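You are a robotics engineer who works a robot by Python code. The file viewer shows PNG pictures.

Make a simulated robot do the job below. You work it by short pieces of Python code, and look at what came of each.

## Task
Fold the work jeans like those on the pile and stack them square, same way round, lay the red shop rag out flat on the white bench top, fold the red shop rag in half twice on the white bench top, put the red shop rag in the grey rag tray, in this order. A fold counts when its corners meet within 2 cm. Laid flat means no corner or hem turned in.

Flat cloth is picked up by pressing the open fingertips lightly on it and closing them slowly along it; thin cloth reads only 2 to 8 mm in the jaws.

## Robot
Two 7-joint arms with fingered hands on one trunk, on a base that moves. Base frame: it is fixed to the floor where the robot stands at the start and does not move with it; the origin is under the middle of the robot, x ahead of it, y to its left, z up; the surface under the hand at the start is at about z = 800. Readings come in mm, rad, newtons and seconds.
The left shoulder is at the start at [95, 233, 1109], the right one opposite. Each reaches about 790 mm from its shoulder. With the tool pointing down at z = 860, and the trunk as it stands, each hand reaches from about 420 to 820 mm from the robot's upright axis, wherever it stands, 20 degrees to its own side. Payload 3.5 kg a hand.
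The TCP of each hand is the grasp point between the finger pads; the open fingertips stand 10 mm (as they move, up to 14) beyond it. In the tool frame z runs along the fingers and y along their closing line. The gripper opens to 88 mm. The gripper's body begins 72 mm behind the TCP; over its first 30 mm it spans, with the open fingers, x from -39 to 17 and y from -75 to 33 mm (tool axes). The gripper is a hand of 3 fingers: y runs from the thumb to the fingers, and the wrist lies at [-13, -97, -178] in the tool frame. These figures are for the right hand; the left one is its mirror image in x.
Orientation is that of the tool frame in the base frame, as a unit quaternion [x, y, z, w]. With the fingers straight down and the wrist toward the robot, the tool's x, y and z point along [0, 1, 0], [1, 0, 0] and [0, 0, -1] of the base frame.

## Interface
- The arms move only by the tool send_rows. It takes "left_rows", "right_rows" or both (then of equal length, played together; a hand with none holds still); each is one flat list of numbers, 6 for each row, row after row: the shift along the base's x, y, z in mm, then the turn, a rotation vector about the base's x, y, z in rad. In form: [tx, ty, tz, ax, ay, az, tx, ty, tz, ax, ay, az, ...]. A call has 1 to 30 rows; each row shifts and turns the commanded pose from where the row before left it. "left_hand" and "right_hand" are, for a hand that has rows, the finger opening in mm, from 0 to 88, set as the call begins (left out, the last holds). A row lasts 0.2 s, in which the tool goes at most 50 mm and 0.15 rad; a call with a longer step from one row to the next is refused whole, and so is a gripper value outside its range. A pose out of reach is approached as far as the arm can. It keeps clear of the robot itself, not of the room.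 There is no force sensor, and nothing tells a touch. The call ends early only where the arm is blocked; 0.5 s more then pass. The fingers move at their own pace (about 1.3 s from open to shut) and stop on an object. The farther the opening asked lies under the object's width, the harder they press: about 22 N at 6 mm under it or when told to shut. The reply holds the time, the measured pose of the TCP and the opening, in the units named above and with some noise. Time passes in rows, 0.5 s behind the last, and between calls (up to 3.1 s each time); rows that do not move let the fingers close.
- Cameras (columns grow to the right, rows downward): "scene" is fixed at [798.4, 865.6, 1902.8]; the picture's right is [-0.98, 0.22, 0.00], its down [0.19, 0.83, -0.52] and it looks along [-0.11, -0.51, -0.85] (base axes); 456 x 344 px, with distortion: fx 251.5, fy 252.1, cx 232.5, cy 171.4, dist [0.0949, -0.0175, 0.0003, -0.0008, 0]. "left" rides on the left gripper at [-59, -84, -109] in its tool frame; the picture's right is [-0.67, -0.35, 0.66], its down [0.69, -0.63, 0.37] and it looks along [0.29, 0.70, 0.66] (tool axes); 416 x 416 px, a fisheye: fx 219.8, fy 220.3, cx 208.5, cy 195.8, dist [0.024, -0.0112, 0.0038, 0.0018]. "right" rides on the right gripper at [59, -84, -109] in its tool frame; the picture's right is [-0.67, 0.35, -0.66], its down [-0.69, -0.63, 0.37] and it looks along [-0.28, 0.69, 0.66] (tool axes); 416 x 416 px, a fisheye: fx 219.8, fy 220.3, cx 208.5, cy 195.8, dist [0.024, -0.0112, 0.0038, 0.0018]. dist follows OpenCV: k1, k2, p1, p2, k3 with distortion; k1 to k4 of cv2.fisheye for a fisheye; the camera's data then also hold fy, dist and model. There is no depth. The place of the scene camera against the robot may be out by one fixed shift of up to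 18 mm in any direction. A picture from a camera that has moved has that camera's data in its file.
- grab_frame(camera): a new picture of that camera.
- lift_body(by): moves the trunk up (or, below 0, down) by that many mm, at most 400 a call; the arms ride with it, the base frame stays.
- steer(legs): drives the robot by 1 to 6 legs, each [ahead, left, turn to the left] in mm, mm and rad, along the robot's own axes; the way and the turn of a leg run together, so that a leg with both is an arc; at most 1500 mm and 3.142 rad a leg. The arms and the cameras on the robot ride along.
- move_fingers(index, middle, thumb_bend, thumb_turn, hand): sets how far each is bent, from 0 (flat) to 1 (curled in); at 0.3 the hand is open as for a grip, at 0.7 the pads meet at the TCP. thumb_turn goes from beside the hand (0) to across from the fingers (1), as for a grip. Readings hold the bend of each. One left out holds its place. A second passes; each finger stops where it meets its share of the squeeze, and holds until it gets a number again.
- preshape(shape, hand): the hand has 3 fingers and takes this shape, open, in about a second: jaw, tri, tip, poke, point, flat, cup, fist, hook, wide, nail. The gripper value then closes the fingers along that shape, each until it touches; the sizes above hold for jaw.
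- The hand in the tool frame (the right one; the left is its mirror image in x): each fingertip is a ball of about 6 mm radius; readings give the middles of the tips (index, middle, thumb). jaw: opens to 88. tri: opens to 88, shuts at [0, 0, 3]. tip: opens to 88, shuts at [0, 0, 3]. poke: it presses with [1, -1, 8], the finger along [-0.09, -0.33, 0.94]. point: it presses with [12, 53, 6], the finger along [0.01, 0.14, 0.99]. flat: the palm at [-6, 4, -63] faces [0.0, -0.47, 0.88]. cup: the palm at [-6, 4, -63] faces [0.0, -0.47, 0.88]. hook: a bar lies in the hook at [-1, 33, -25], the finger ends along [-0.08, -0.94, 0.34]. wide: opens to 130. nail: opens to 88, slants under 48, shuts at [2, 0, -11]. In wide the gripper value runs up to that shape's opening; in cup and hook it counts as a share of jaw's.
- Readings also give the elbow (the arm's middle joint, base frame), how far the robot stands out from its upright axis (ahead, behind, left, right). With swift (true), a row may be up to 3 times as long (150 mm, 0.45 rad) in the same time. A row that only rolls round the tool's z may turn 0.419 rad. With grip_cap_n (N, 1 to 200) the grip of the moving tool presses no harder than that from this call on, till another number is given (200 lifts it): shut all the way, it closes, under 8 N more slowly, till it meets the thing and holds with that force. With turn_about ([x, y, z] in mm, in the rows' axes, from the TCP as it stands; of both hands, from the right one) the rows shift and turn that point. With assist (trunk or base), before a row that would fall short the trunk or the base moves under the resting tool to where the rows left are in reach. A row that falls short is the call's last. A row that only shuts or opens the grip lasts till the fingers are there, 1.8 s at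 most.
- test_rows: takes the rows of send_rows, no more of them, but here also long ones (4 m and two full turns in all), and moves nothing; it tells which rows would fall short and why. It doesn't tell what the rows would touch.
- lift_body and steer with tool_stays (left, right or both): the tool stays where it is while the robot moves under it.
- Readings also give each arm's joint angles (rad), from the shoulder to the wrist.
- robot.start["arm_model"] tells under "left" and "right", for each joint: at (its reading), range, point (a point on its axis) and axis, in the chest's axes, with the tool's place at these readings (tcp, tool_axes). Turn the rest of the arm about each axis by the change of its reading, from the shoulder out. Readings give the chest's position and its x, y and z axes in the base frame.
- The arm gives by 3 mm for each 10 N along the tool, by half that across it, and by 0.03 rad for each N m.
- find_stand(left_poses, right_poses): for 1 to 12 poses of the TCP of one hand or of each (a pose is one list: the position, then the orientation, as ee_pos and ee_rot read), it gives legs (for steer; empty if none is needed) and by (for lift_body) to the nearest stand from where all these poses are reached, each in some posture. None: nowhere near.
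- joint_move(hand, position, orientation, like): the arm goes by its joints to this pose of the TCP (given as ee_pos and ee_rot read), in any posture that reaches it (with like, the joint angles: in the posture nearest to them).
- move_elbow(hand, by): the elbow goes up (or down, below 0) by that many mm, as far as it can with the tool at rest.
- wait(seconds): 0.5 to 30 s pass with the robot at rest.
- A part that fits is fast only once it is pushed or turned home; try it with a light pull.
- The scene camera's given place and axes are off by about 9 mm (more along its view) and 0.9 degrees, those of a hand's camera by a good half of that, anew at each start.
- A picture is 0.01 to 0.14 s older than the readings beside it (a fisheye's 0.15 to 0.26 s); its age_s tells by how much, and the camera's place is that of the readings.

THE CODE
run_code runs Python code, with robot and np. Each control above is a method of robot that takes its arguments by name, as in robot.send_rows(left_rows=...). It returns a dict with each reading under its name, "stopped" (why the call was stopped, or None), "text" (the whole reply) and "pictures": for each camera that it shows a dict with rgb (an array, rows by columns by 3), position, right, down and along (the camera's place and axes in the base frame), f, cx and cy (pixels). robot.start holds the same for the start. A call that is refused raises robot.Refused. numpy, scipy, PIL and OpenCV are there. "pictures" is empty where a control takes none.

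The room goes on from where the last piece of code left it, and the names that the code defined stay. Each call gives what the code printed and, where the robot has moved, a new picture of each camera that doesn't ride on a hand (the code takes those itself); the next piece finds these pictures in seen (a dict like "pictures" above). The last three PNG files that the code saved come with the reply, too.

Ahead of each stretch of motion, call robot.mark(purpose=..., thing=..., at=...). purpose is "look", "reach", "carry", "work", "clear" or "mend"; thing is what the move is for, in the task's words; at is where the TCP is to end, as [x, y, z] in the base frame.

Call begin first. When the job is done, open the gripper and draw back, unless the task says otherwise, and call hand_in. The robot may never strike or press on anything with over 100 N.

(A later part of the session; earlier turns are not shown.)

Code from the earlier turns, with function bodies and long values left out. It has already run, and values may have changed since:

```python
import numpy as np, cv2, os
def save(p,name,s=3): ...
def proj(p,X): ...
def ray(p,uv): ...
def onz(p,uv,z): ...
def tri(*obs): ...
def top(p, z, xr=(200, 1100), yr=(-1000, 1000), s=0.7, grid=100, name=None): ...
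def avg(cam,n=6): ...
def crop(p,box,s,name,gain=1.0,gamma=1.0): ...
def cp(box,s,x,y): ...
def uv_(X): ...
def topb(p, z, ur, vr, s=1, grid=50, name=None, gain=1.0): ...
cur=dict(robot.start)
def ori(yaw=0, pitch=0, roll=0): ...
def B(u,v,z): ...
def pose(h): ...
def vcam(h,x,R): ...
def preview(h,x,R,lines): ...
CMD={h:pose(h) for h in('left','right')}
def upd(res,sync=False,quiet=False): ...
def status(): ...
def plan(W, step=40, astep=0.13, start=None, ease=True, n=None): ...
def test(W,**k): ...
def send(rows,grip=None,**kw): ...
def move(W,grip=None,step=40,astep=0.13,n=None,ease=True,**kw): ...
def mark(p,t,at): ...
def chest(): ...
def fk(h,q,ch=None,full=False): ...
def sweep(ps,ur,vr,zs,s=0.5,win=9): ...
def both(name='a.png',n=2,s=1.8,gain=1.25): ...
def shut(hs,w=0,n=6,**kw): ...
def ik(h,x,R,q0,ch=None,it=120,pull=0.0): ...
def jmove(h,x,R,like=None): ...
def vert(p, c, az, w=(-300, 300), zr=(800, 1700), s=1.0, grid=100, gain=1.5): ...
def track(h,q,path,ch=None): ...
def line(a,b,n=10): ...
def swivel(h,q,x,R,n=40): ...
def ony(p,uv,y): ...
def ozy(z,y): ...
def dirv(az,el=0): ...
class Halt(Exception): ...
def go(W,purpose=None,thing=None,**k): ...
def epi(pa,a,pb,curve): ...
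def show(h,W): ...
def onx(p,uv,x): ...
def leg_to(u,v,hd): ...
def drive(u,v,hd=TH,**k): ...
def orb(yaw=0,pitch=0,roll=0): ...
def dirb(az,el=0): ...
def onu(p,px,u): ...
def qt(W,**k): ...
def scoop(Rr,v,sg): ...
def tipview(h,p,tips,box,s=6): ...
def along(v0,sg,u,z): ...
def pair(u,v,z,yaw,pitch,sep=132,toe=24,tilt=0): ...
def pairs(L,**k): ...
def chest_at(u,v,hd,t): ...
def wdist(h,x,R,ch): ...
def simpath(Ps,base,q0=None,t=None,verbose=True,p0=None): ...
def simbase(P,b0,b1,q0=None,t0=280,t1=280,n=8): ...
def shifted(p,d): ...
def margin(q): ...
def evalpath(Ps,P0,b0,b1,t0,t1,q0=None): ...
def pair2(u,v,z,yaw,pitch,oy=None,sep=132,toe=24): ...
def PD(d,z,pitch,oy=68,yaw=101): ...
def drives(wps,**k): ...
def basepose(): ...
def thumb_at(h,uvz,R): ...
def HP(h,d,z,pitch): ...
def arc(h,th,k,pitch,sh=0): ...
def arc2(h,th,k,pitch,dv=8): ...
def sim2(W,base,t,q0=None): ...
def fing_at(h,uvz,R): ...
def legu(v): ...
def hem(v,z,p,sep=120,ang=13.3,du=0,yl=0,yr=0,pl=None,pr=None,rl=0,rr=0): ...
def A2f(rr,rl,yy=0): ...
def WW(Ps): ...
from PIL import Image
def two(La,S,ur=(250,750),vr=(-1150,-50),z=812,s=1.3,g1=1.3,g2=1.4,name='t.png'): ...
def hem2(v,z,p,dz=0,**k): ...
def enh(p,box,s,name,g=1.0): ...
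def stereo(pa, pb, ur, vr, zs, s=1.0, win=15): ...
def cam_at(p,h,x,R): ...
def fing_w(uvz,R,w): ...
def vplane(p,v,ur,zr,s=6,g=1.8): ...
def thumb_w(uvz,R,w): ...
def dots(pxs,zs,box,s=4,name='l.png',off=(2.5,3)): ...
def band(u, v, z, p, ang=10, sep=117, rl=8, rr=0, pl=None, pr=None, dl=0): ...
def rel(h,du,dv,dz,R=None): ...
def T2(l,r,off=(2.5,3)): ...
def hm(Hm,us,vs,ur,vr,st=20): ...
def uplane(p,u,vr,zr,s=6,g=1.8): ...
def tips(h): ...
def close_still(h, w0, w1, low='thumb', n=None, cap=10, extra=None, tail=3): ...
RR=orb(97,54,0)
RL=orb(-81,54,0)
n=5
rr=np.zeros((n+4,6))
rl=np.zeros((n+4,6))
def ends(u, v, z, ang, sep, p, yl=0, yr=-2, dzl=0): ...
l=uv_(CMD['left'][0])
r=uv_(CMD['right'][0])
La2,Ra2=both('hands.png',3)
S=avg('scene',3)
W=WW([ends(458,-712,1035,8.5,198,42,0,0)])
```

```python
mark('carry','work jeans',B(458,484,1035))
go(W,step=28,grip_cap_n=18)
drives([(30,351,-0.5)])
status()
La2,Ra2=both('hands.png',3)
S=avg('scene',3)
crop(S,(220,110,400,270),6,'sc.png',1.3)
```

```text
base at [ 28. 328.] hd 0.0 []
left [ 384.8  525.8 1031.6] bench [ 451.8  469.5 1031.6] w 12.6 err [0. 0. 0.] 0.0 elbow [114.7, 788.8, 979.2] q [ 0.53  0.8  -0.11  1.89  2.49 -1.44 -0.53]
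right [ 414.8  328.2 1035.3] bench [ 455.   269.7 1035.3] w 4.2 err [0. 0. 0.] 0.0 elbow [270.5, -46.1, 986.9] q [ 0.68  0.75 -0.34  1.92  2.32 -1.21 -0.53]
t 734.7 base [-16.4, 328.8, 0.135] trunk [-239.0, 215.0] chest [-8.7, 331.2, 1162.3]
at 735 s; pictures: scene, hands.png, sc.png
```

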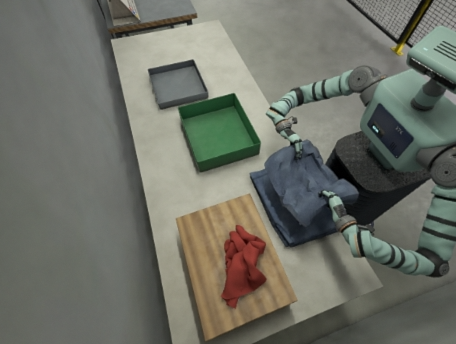

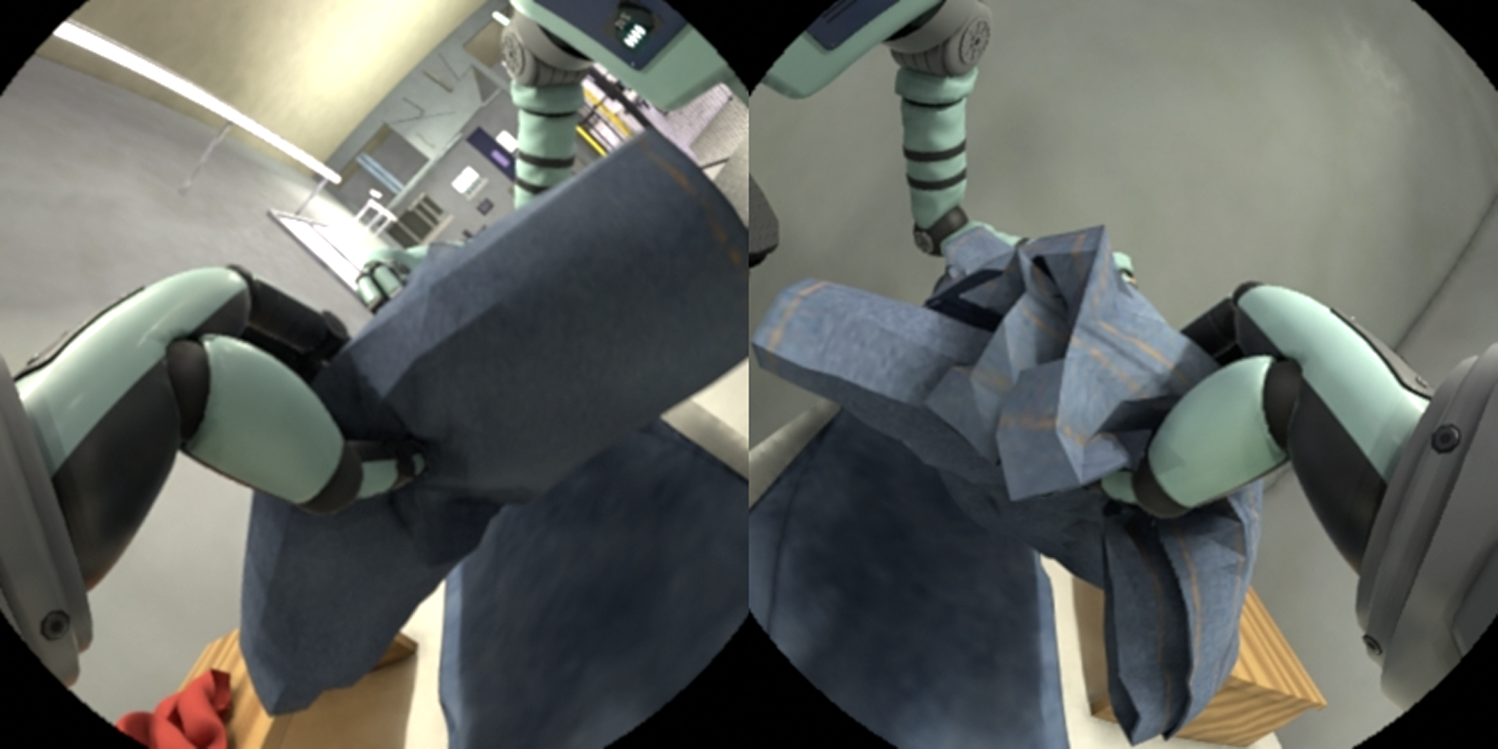

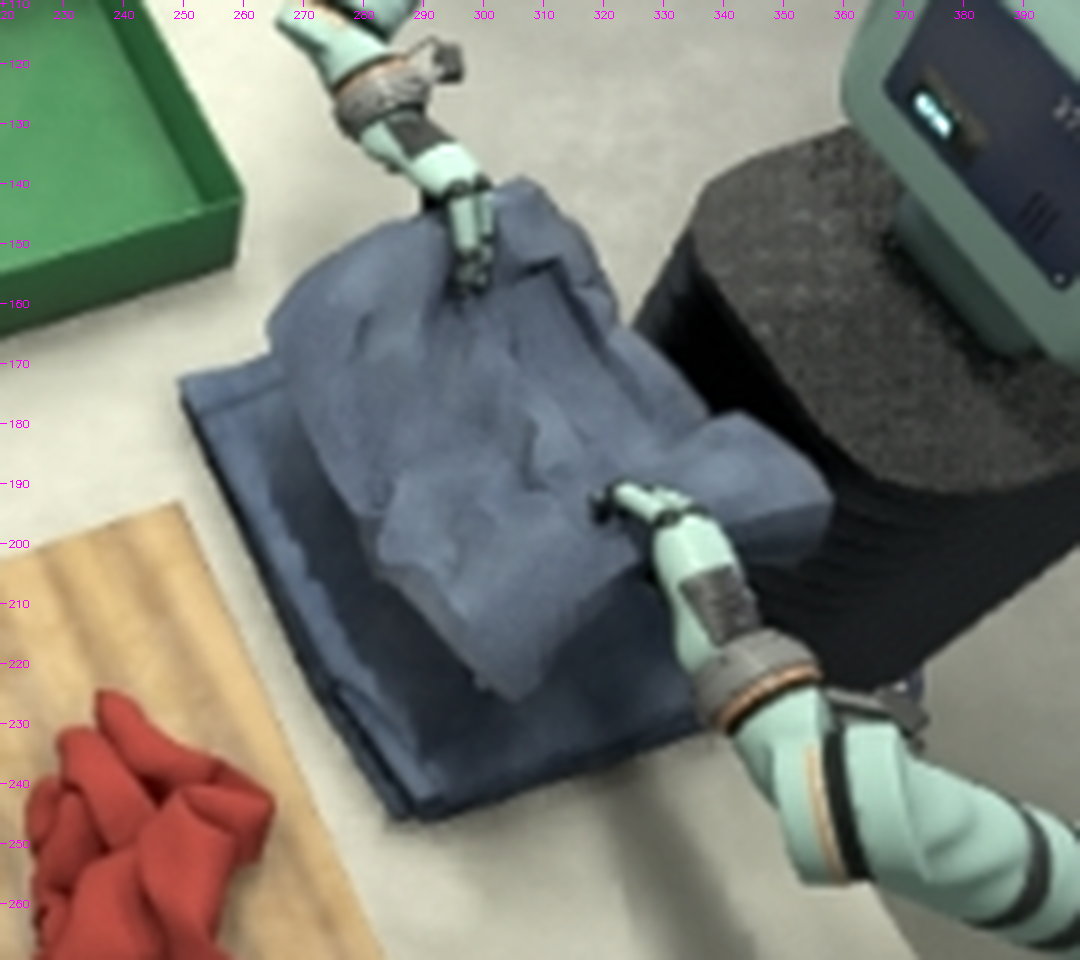

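```python
for h in('left','right'):
    p,R=pose(h);print(h,[proj(S,p+R.apply(t)).round(1) for t in cur[h+'_fingertips']])
so=np.array([1.8,-0.7])
def TS(s,p,px,off=(0,0)):
    X,e=tri((S,np.array(s)-so),(p,np.array(px,float)-off));return uv_(X).round(),e
print('F1 far',TS((305,225.5),La2,(150,396),(2.5,3)))
print('F1 near top',TS((358,192),La2,(416,140),(2.5,3)))
print('band far',TS((264,165),Ra2,(235,407)))
print('band top corner',TS((306,139),Ra2,(146,277)))
print('F2 near',TS((322,163),Ra2,(4,190)))
# pile edges in the hand cameras
for nm,p,pts,off in[('L',La2,[(248,318),(245,380),(248,410),(366,233),(412,262)],(2.5,3)),('R',Ra2,[(50,227),(2,283),(162,305),(170,350),(175,410),(18,280),(12,350)],(0,0))]:
    for px in pts: print(nm,px,uv_(onz(p,np.array(px,float)-off,835)).round())
for px in [(249.5,173),(285,245),(291,244)]: print('S',px,uv_(onz(S,np.array(px)-so,835)).round())
topb(La2,835,(250,700),(100,650),s=1.6,grid=50,name='la.png',gain=1.8)
topb(Ra2,835,(250,700),(100,650),s=1.6,grid=50,name='ra.png',gain=1.8)
```

```text
left [array([319.7, 192.5]), array([315.9, 193.8]), array([320.1, 199.3])]
right [array([295.7, 155.8]), array([292.8, 156.9]), array([291.7, 155.2])]
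F1 far (array([549., 542., 987.]), [1.1, 1.1])
F1 near top (array([306., 493., 996.]), [11.1, 11.1])
band far (array([571., 220., 948.]), [4.3, 4.3])
band top corner (array([ 399.,  204., 1033.]), [24.0, 24.0])
F2 near (array([312., 297., 933.]), [0.4, 0.4])
L (248, 318) [617. 281. 835.]
L (245, 380) [610. 425. 835.]
L (248, 410) [598. 479. 835.]
L (366, 233) [353. 295. 835.]
L (412, 262) [340. 410. 835.]
R (50, 227) [341. 450. 835.]
R (2, 283) [356. 299. 835.]
R (162, 305) [595. 488. 835.]
R (170, 350) [612. 380. 835.]
R (175, 410) [612. 268. 835.]
R (18, 280) [367. 320. 835.]
R (12, 350) [405. 243. 835.]
S (249.5, 173) [615. 180. 835.]
S (285, 245) [608. 554. 835.]
S (291, 244) [583. 559. 835.]
at 735 s; pictures: la.png, ra.png
```

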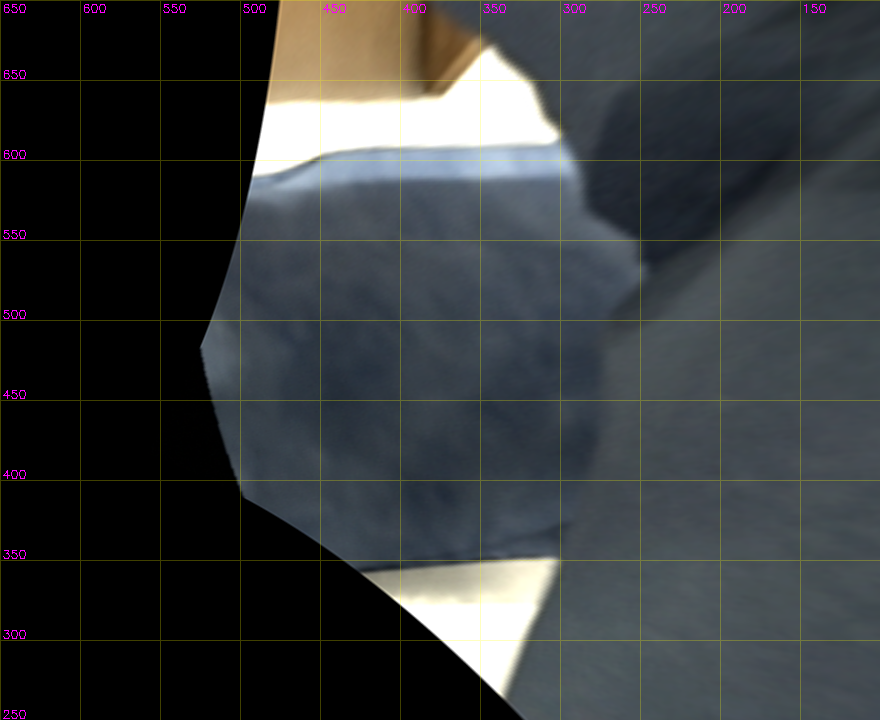

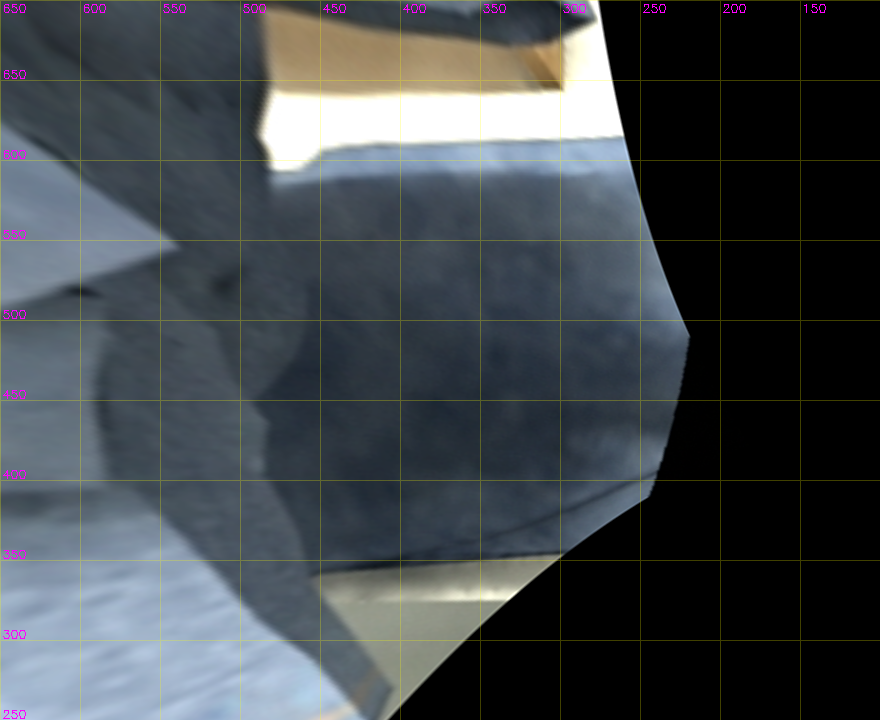

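```python
a=vplane(La2,390,(260,640),(880,1080),s=3,g=1.9)
b=vplane(Ra2,350,(260,640),(880,1080),s=3,g=1.9)
Image.fromarray(np.vstack([a,b])).save('v.png')
print(uv_(La2['position']).round(),uv_(Ra2['position']).round())
a=vplane(La2,520,(260,640),(920,1100),s=3,g=1.9)
b=vplane(Ra2,225,(300,680),(900,1080),s=3,g=1.9)
Image.fromarray(np.vstack([a,b])).save('v2.png')
```

```text
[ 391.  605. 1056.] [ 398.  133. 1061.]
at 735 s; pictures: v.png, v2.png
```

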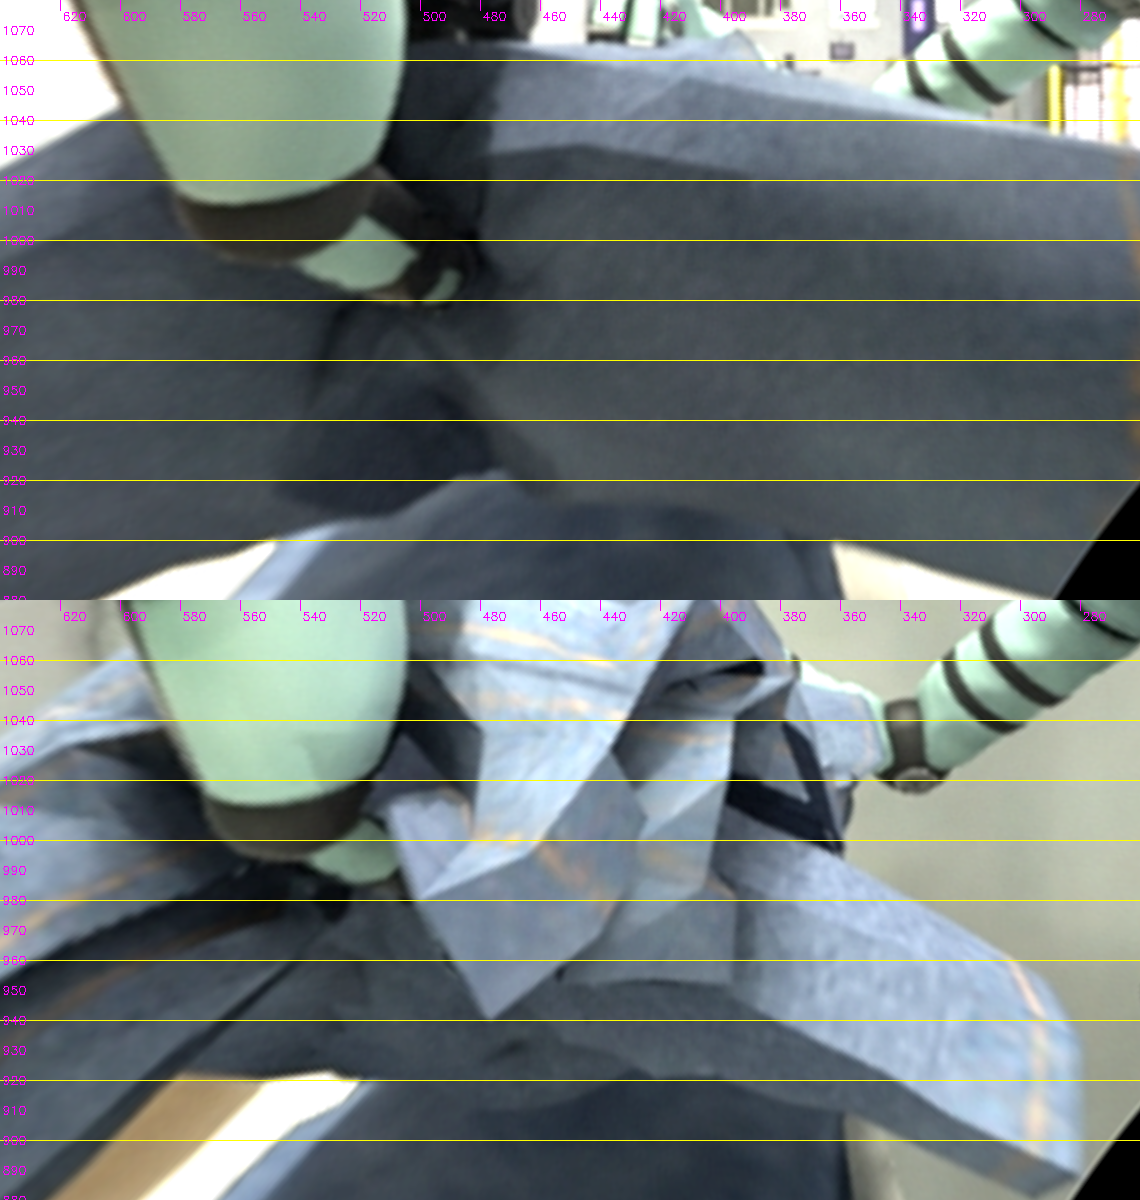

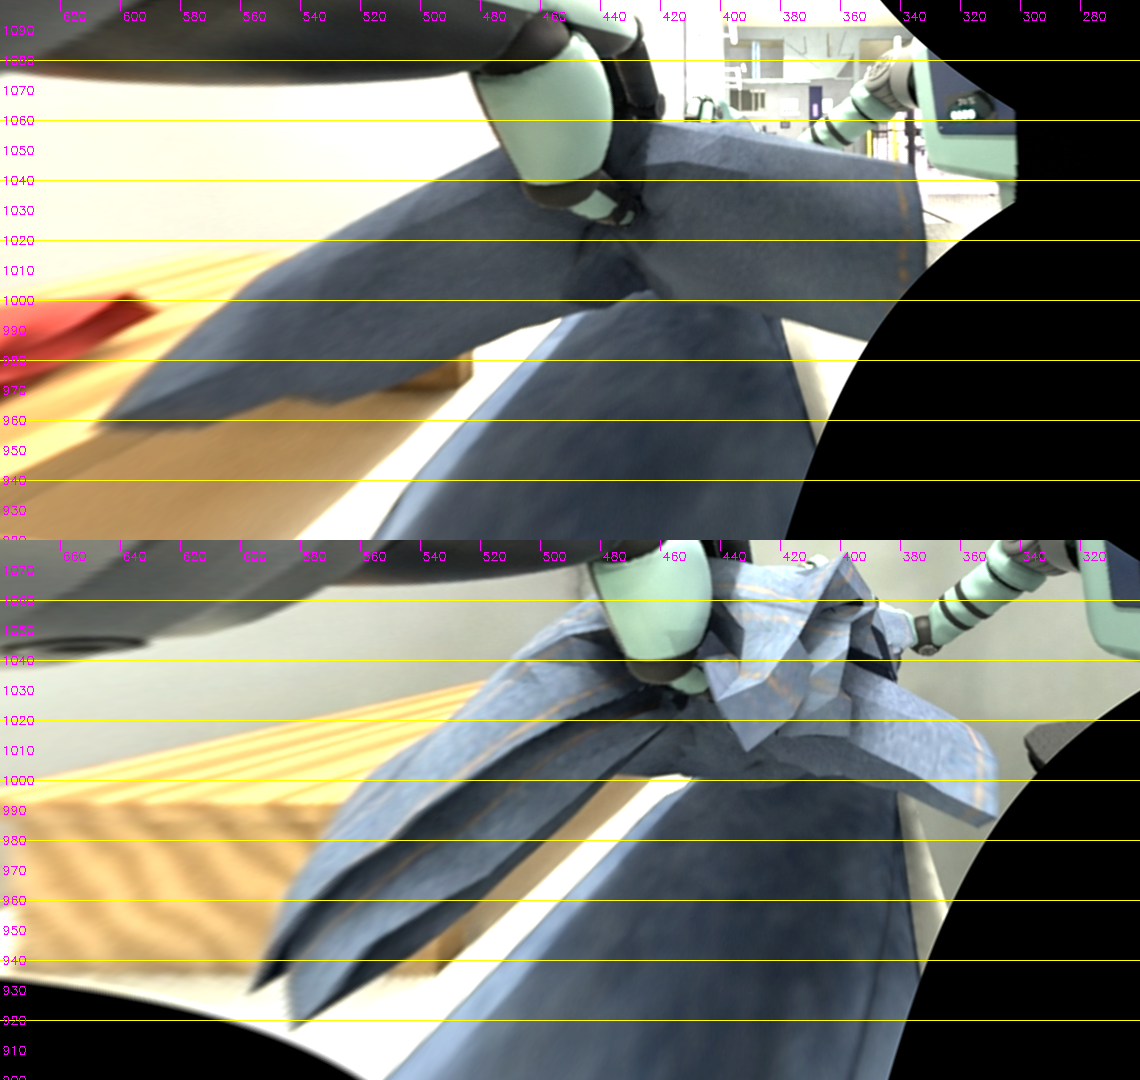

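```python
def ends2(u,v,z,sep,p,roll=0,ang=0,yl=0,yr=-4,dzl=0):
    a=np.radians(ang);t=np.array([-np.sin(a),np.cos(a)]);c=np.array([u,v]);l=c+t*sep/2;r=c-t*sep/2
    return {'left':(B(l[0],l[1],z+dzl),orb(-90+ang+yl,p,roll)),'right':(B(r[0],r[1],z),orb(90+ang+yr,p,-roll))}
Ps=[ends2(468,381,958,212,38,8),ends2(463,385,862,220,36,2)]
simpath(Ps,basepose(),t=65);print(qt(WW(Ps)))
go(WW(Ps[:1]),'carry','work jeans',step=22,grip_cap_n=18)
status()
La2,Ra2=both('hands.png',3)
S=avg('scene',3)
crop(S,(220,110,400,270),6,'sc.png',1.3)
a=vplane(La2,400,(260,640),(800,1000),s=3,g=2.2)
b=vplane(Ra2,230,(300,680),(800,1000),s=3,g=2.2)
Image.fromarray(np.vstack([a,b])).save('v.png')
```

```text
left [468. 487. 958.] [ 0.46  0.73 -0.12  1.76  2.43 -1.55 -0.78] 0 0.0 wd 416 elb [206. 752. 955.]
left [463. 495. 862.] [ 0.4   0.65 -0.19  1.56  2.4  -1.61 -0.91] 0 0.0 wd 459 elb [191. 735. 933.]
right [468. 275. 958.] [ 0.56  0.66 -0.38  1.89  2.07 -1.15 -0.71] 0 0.0 wd 388 elb [235. -71. 951.]
right [463. 275. 862.] [ 0.47  0.57 -0.44  1.7   2.08 -1.18 -0.87] 0 0.0 wd 433 elb [212. -51. 924.]
every row is in reach
left [399.2 544.  957.9] bench [468.5 485.6 957.9] w 12.3 err [ 0.7 -1.3 -0.1] 0.01 elbow [101.8, 772.8, 956.6] q [ 0.46  0.72 -0.13  1.77  2.44 -1.54 -0.78]
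right [427.9 338.1 957.5] bench [469.3 277.7 957.5] w 4.1 err [ 1.   2.9 -0.5] 0.004 elbow [238.8, -36.2, 951.7] q [ 0.56  0.66 -0.38  1.9   2.07 -1.14 -0.71]
t 736.9 base [-16.3, 328.6, 0.135] trunk [-239.0, 215.0] chest [-8.6, 331.7, 1162.2]
at 737 s; pictures: scene, hands.png, sc.png, v.png
```

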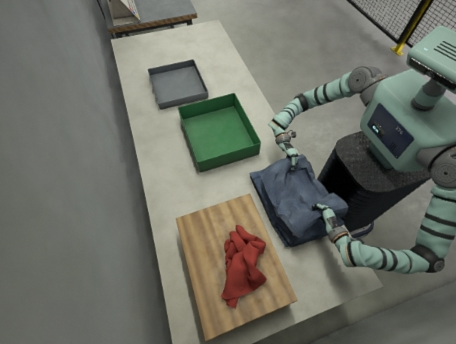

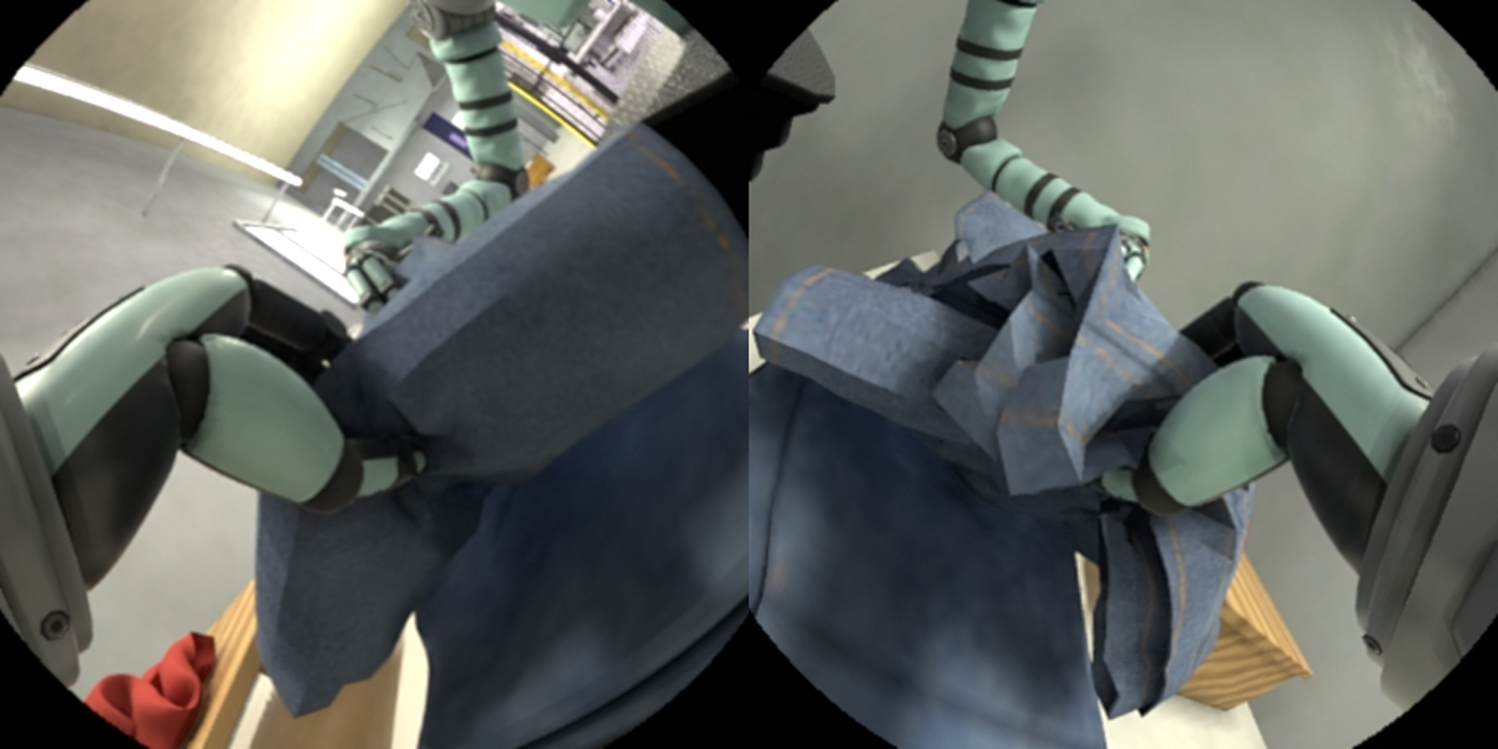

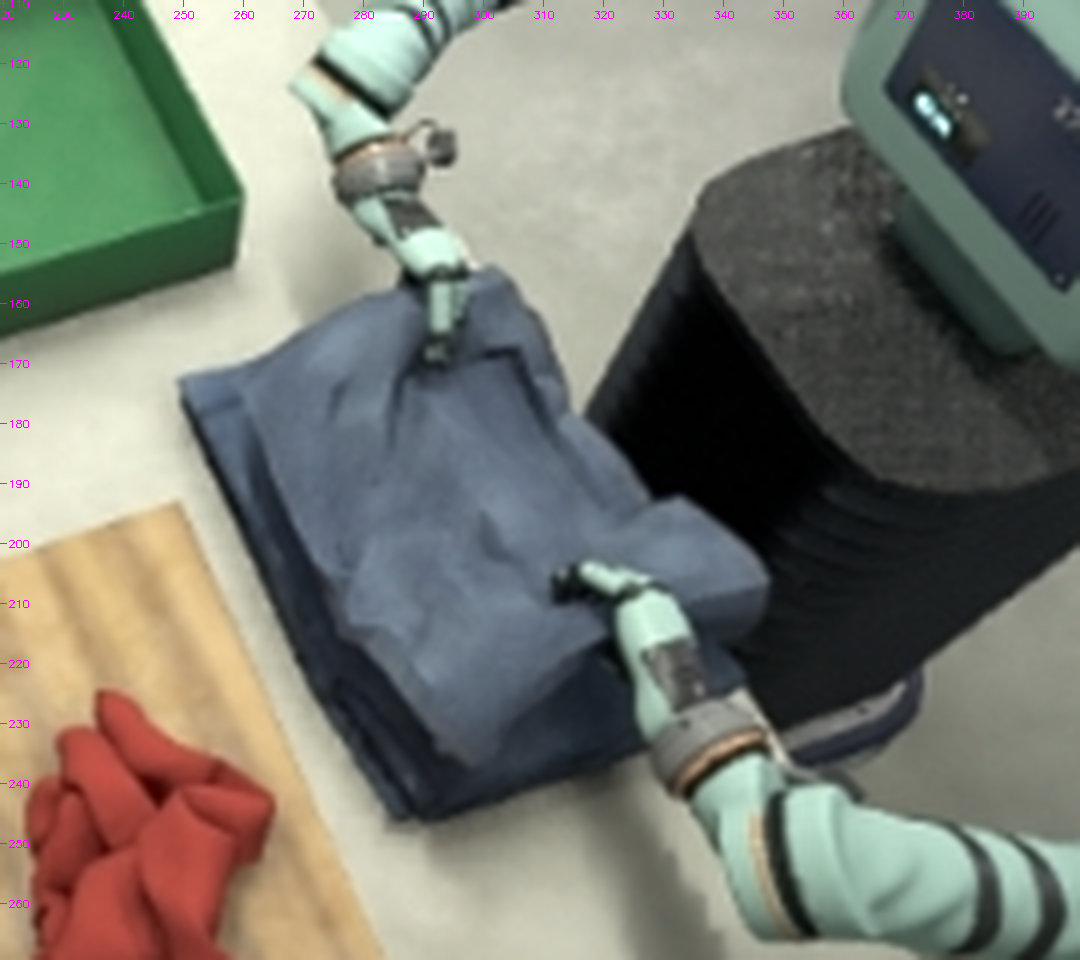

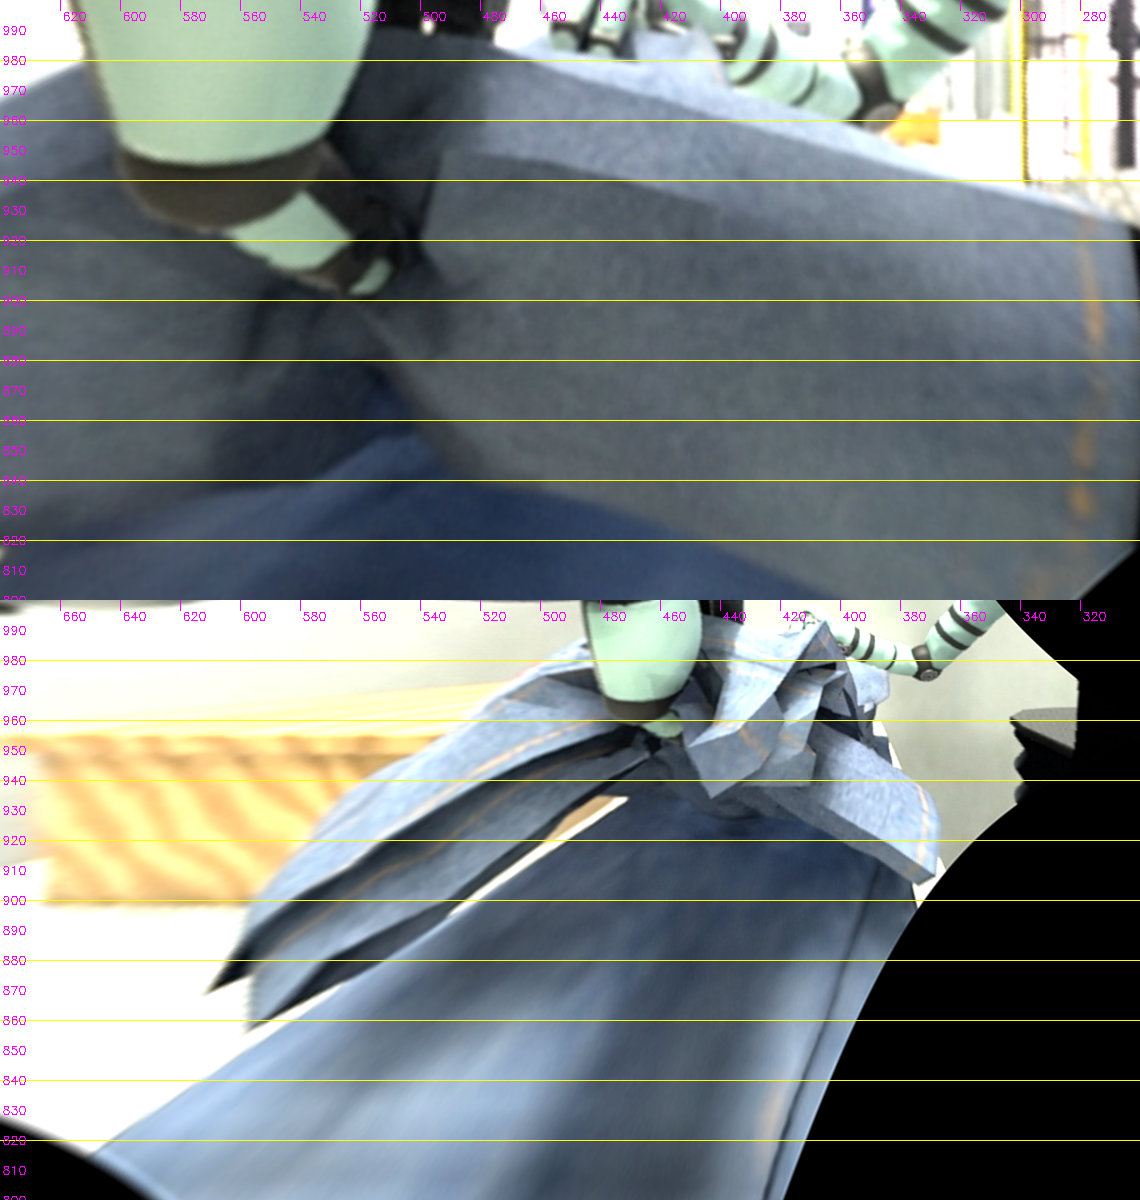

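```python
print('F1 far',TS((297.5,237.5),La2,(165,397),(2.5,3)))
print('band far',TS((260,174),Ra2,(218,397)))
for z in(880,900,920,940): print(z,'F1 near',uv_(onz(S,np.array((347.5,206))-so,z)).round(),uv_(onz(S,np.array((344,215))-so,z)).round(),'F2 near R',uv_(onz(Ra2,np.array((5,190.)),z)).round(),uv_(onz(S,np.array((314,178))-so,z)).round())
print(uv_(La2['position']).round(),uv_(Ra2['position']).round())
```

```text
F1 far (array([572., 557., 919.]), [3.6, 3.6])
band far (array([585., 224., 882.]), [3.1, 3.1])
880 F1 near [294. 503. 880.] [332. 533. 880.] F2 near R [362. 259. 880.] [358. 332. 880.]
900 F1 near [306. 508. 900.] [343. 537. 900.] F2 near R [369. 238. 900.] [368. 340. 900.]
920 F1 near [318. 513. 920.] [354. 542. 920.] F2 near R [376. 216. 920.] [379. 349. 920.]
940 F1 near [330. 518. 940.] [365. 546. 940.] F2 near R [383. 195. 940.] [390. 357. 940.]
[406. 621. 982.] [398. 148. 983.]
at 737 s; pictures: none, as the robot has not moved
```

```python
Ps=[ends2(467,371,925,216,38,7),ends2(464,374,890,220,37,4),ends2(463,376,862,224,37,1,dzl=4)]
go(WW(Ps),'carry','work jeans',step=13,grip_cap_n=18)
status()
La2,Ra2=both('hands.png',3)
S=avg('scene',3)
crop(S,(220,110,400,270),6,'sc.png',1.3)
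topb(S,855,(250,700),(100,650),s=1.8,grid=50,name='st.png',gain=1.6)
```

```text
left [393.2 543.9 875.9] bench [462.5 486.3 875.9] w 12.9 err [-0.2 -1.7  9.9] 0.016 elbow [96.1, 757.0, 935.8] q [ 0.42  0.65 -0.2   1.57  2.42 -1.59 -0.89]
right [423.5 322.1 873.7] bench [462.8 262.5 873.7] w 4.1 err [ 0.  -1.6 11.7] 0.017 elbow [215.4, -28.9, 931.1] q [ 0.46  0.6  -0.41  1.7   2.16 -1.2  -0.88]
t 739.7 base [-16.3, 328.6, 0.135] trunk [-239.0, 215.0] chest [-13.8, 329.6, 1163.0]
at 740 s; pictures: scene, hands.png, sc.png, st.png
```

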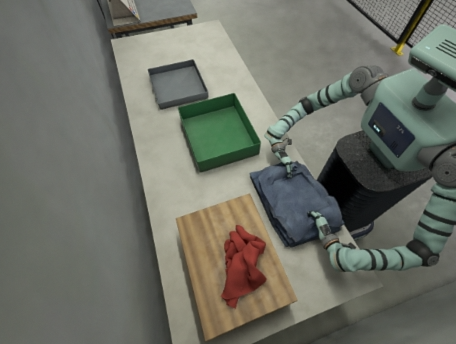

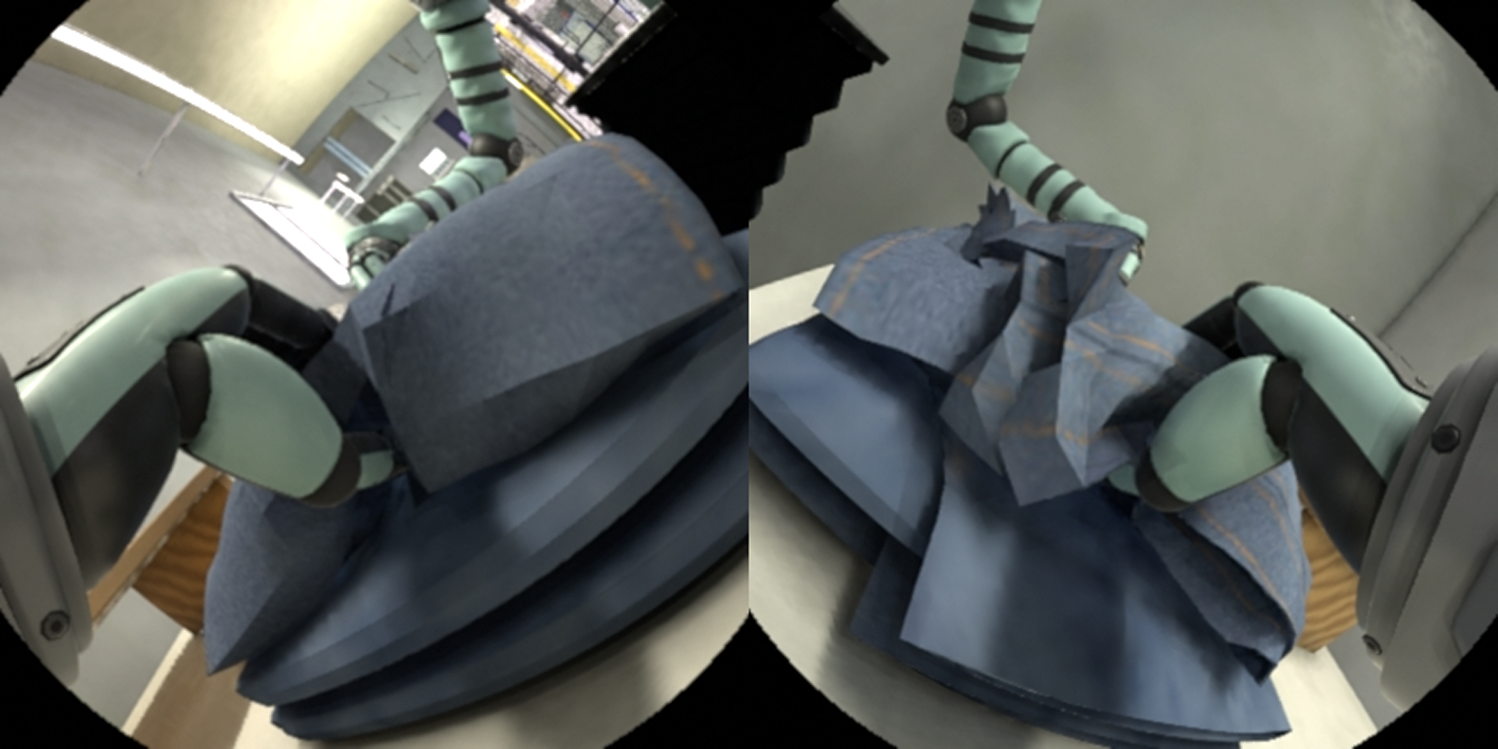

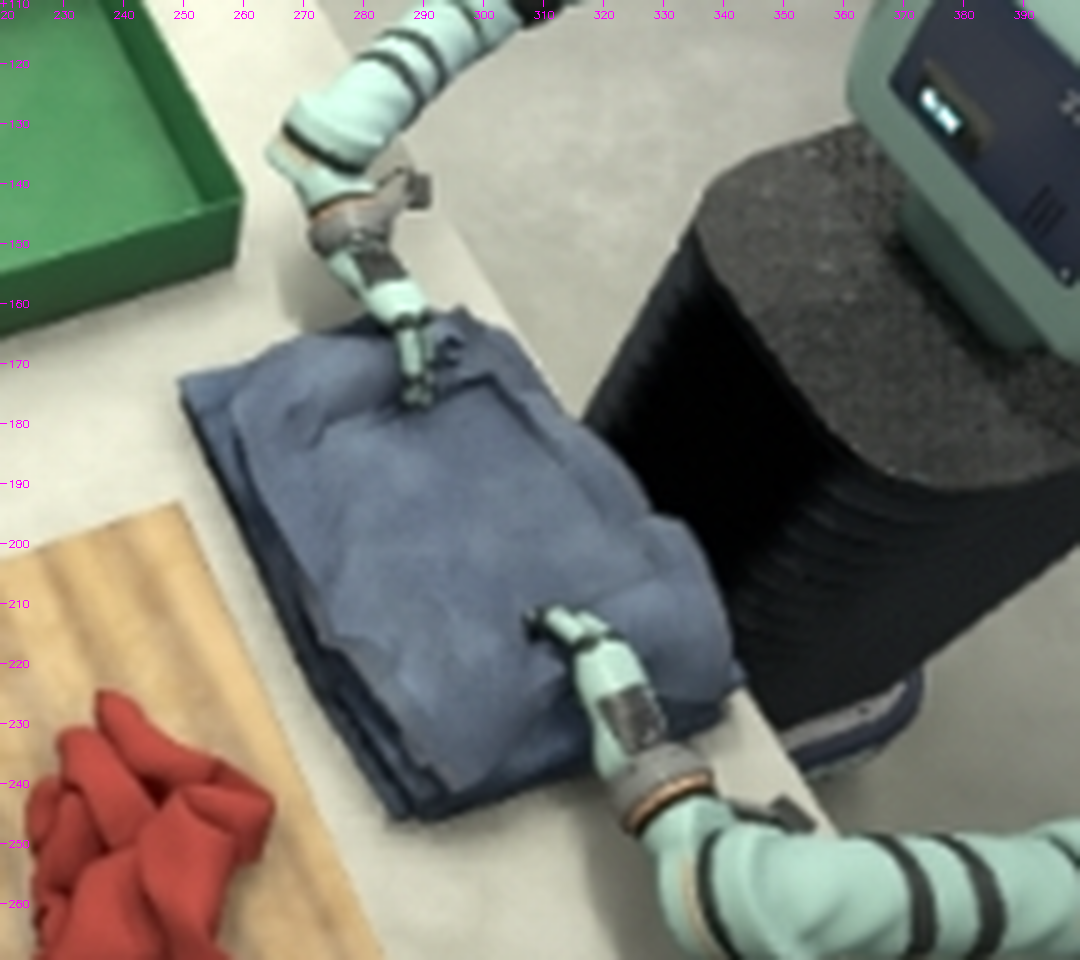

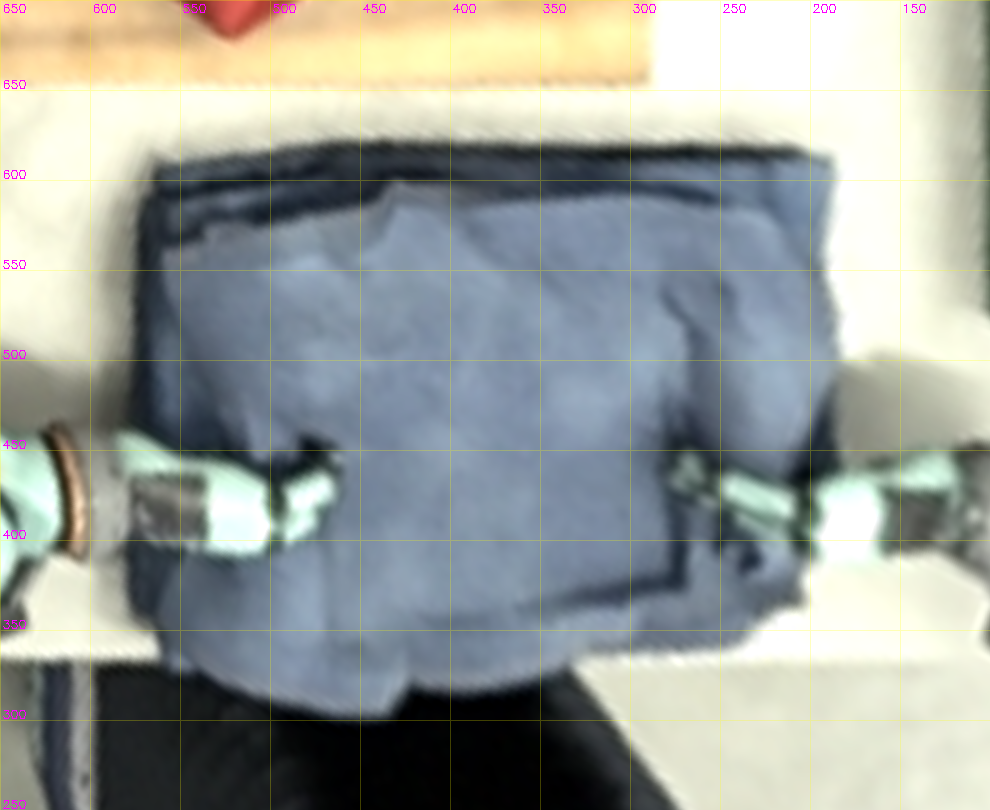

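```python
RLc=CMD['left'][1];RRc=CMD['right'][1]
W1={'left':[(B(463,487,880),RLc),(B(463,484,887),RLc),(B(463,505,889),RLc),(B(462,560,892),RLc)],
    'right':[(B(463,264,878),RRc),(B(463,268,885),RRc),(B(463,245,886),orb(84,36,0)),(B(458,185,892),orb(76,33,0))]}
W2={'left':[(B(455,585,930),orb(-70,20,0)),(B(440,540,1010),orb(-25,-12,0))],
    'right':[(B(452,150,930),orb(60,18,0)),(B(440,190,1010),orb(20,-15,0))]}
Wt={h:W1[h]+W2[h] for h in W1};t=qt(Wt);print(t)
simpath([{h:Wt[h][i] for h in Wt} for i in range(3,6)],basepose(),t=65)
if 'every row' in t:
    mark('clear','work jeans',W2['right'][-1][0])
    r0=plan({h:W1[h][:2] for h in W1},n=3,ease=False)
    r1=plan({h:W1[h][2:] for h in W1},step=13,ease=False,start={h:W1[h][1] for h in W1})
    r2=plan(W2,step=36,start={h:W1[h][-1] for h in W1})
    ok=send({h:np.vstack([r0[h],r1[h],r2[h]]) for h in W1},grip={'left':40,'right':36},grip_cap_n=18)
status()
La2,Ra2=both('hands.png',5)
S=avg('scene',3)
crop(S,(220,110,400,270),6,'sc.png',1.3)
topb(S,865,(250,700),(100,650),s=1.8,grid=50,name='st.png',gain=1.6)
```

```text
every row is in reach
left [462. 560. 892.] [ 0.4   0.8  -0.13  1.51  2.62 -1.73 -0.9 ] 0 0.0 wd 469 elb [187. 770. 962.]
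left [455. 585. 930.] [ 0.26  1.   -0.04  1.91  2.19 -1.36 -0.5 ] 0 0.0 wd 382 elb [ 147.  816. 1002.]
left [ 440.  540. 1010.] [ 1.    1.29 -0.63  2.26  1.87 -1.74  1.24] 0 0.0 wd 298 elb [ 253.  820. 1144.]
right [458. 185. 892.] [ 0.34  0.8  -0.29  1.88  2.11 -1.12 -0.74] 0 0.0 wd 394 elb [ 171. -115.  953.]
right [452. 150. 930.] [ 0.37  1.07 -0.31  2.16  1.69 -1.02 -0.07] 0 0.0 wd 325 elb [ 172. -164. 1017.]
right [ 440.  190. 1010.] [ 1.27  1.07 -0.88  2.21  1.9  -1.91  1.62] 0 0.0 wd 311 elb [ 321. -109. 1150.]
left [ 365.   596.8 1010.5] bench [ 441.7  542.5 1010.5] w 39.7 err [1.3 2.7 0.5] 0.001 elbow [141.4, 848.0, 1148.5] q [ 1.01  1.29 -0.64  2.26  1.88 -1.74  1.24]
right [ 411.5  249.3 1009.4] bench [ 441.2  191.9 1009.4] w 35.7 err [ 0.9  2.1 -0.6] 0.004 elbow [329.8, -62.8, 1153.9] q [ 1.29  1.08 -0.89  2.22  1.9  -1.89  1.62]
t 745.3 base [-16.3, 328.6, 0.135] trunk [-239.0, 215.0] chest [-9.2, 331.3, 1163.1]
at 745 s; pictures: scene, hands.png, sc.png, st.png
```

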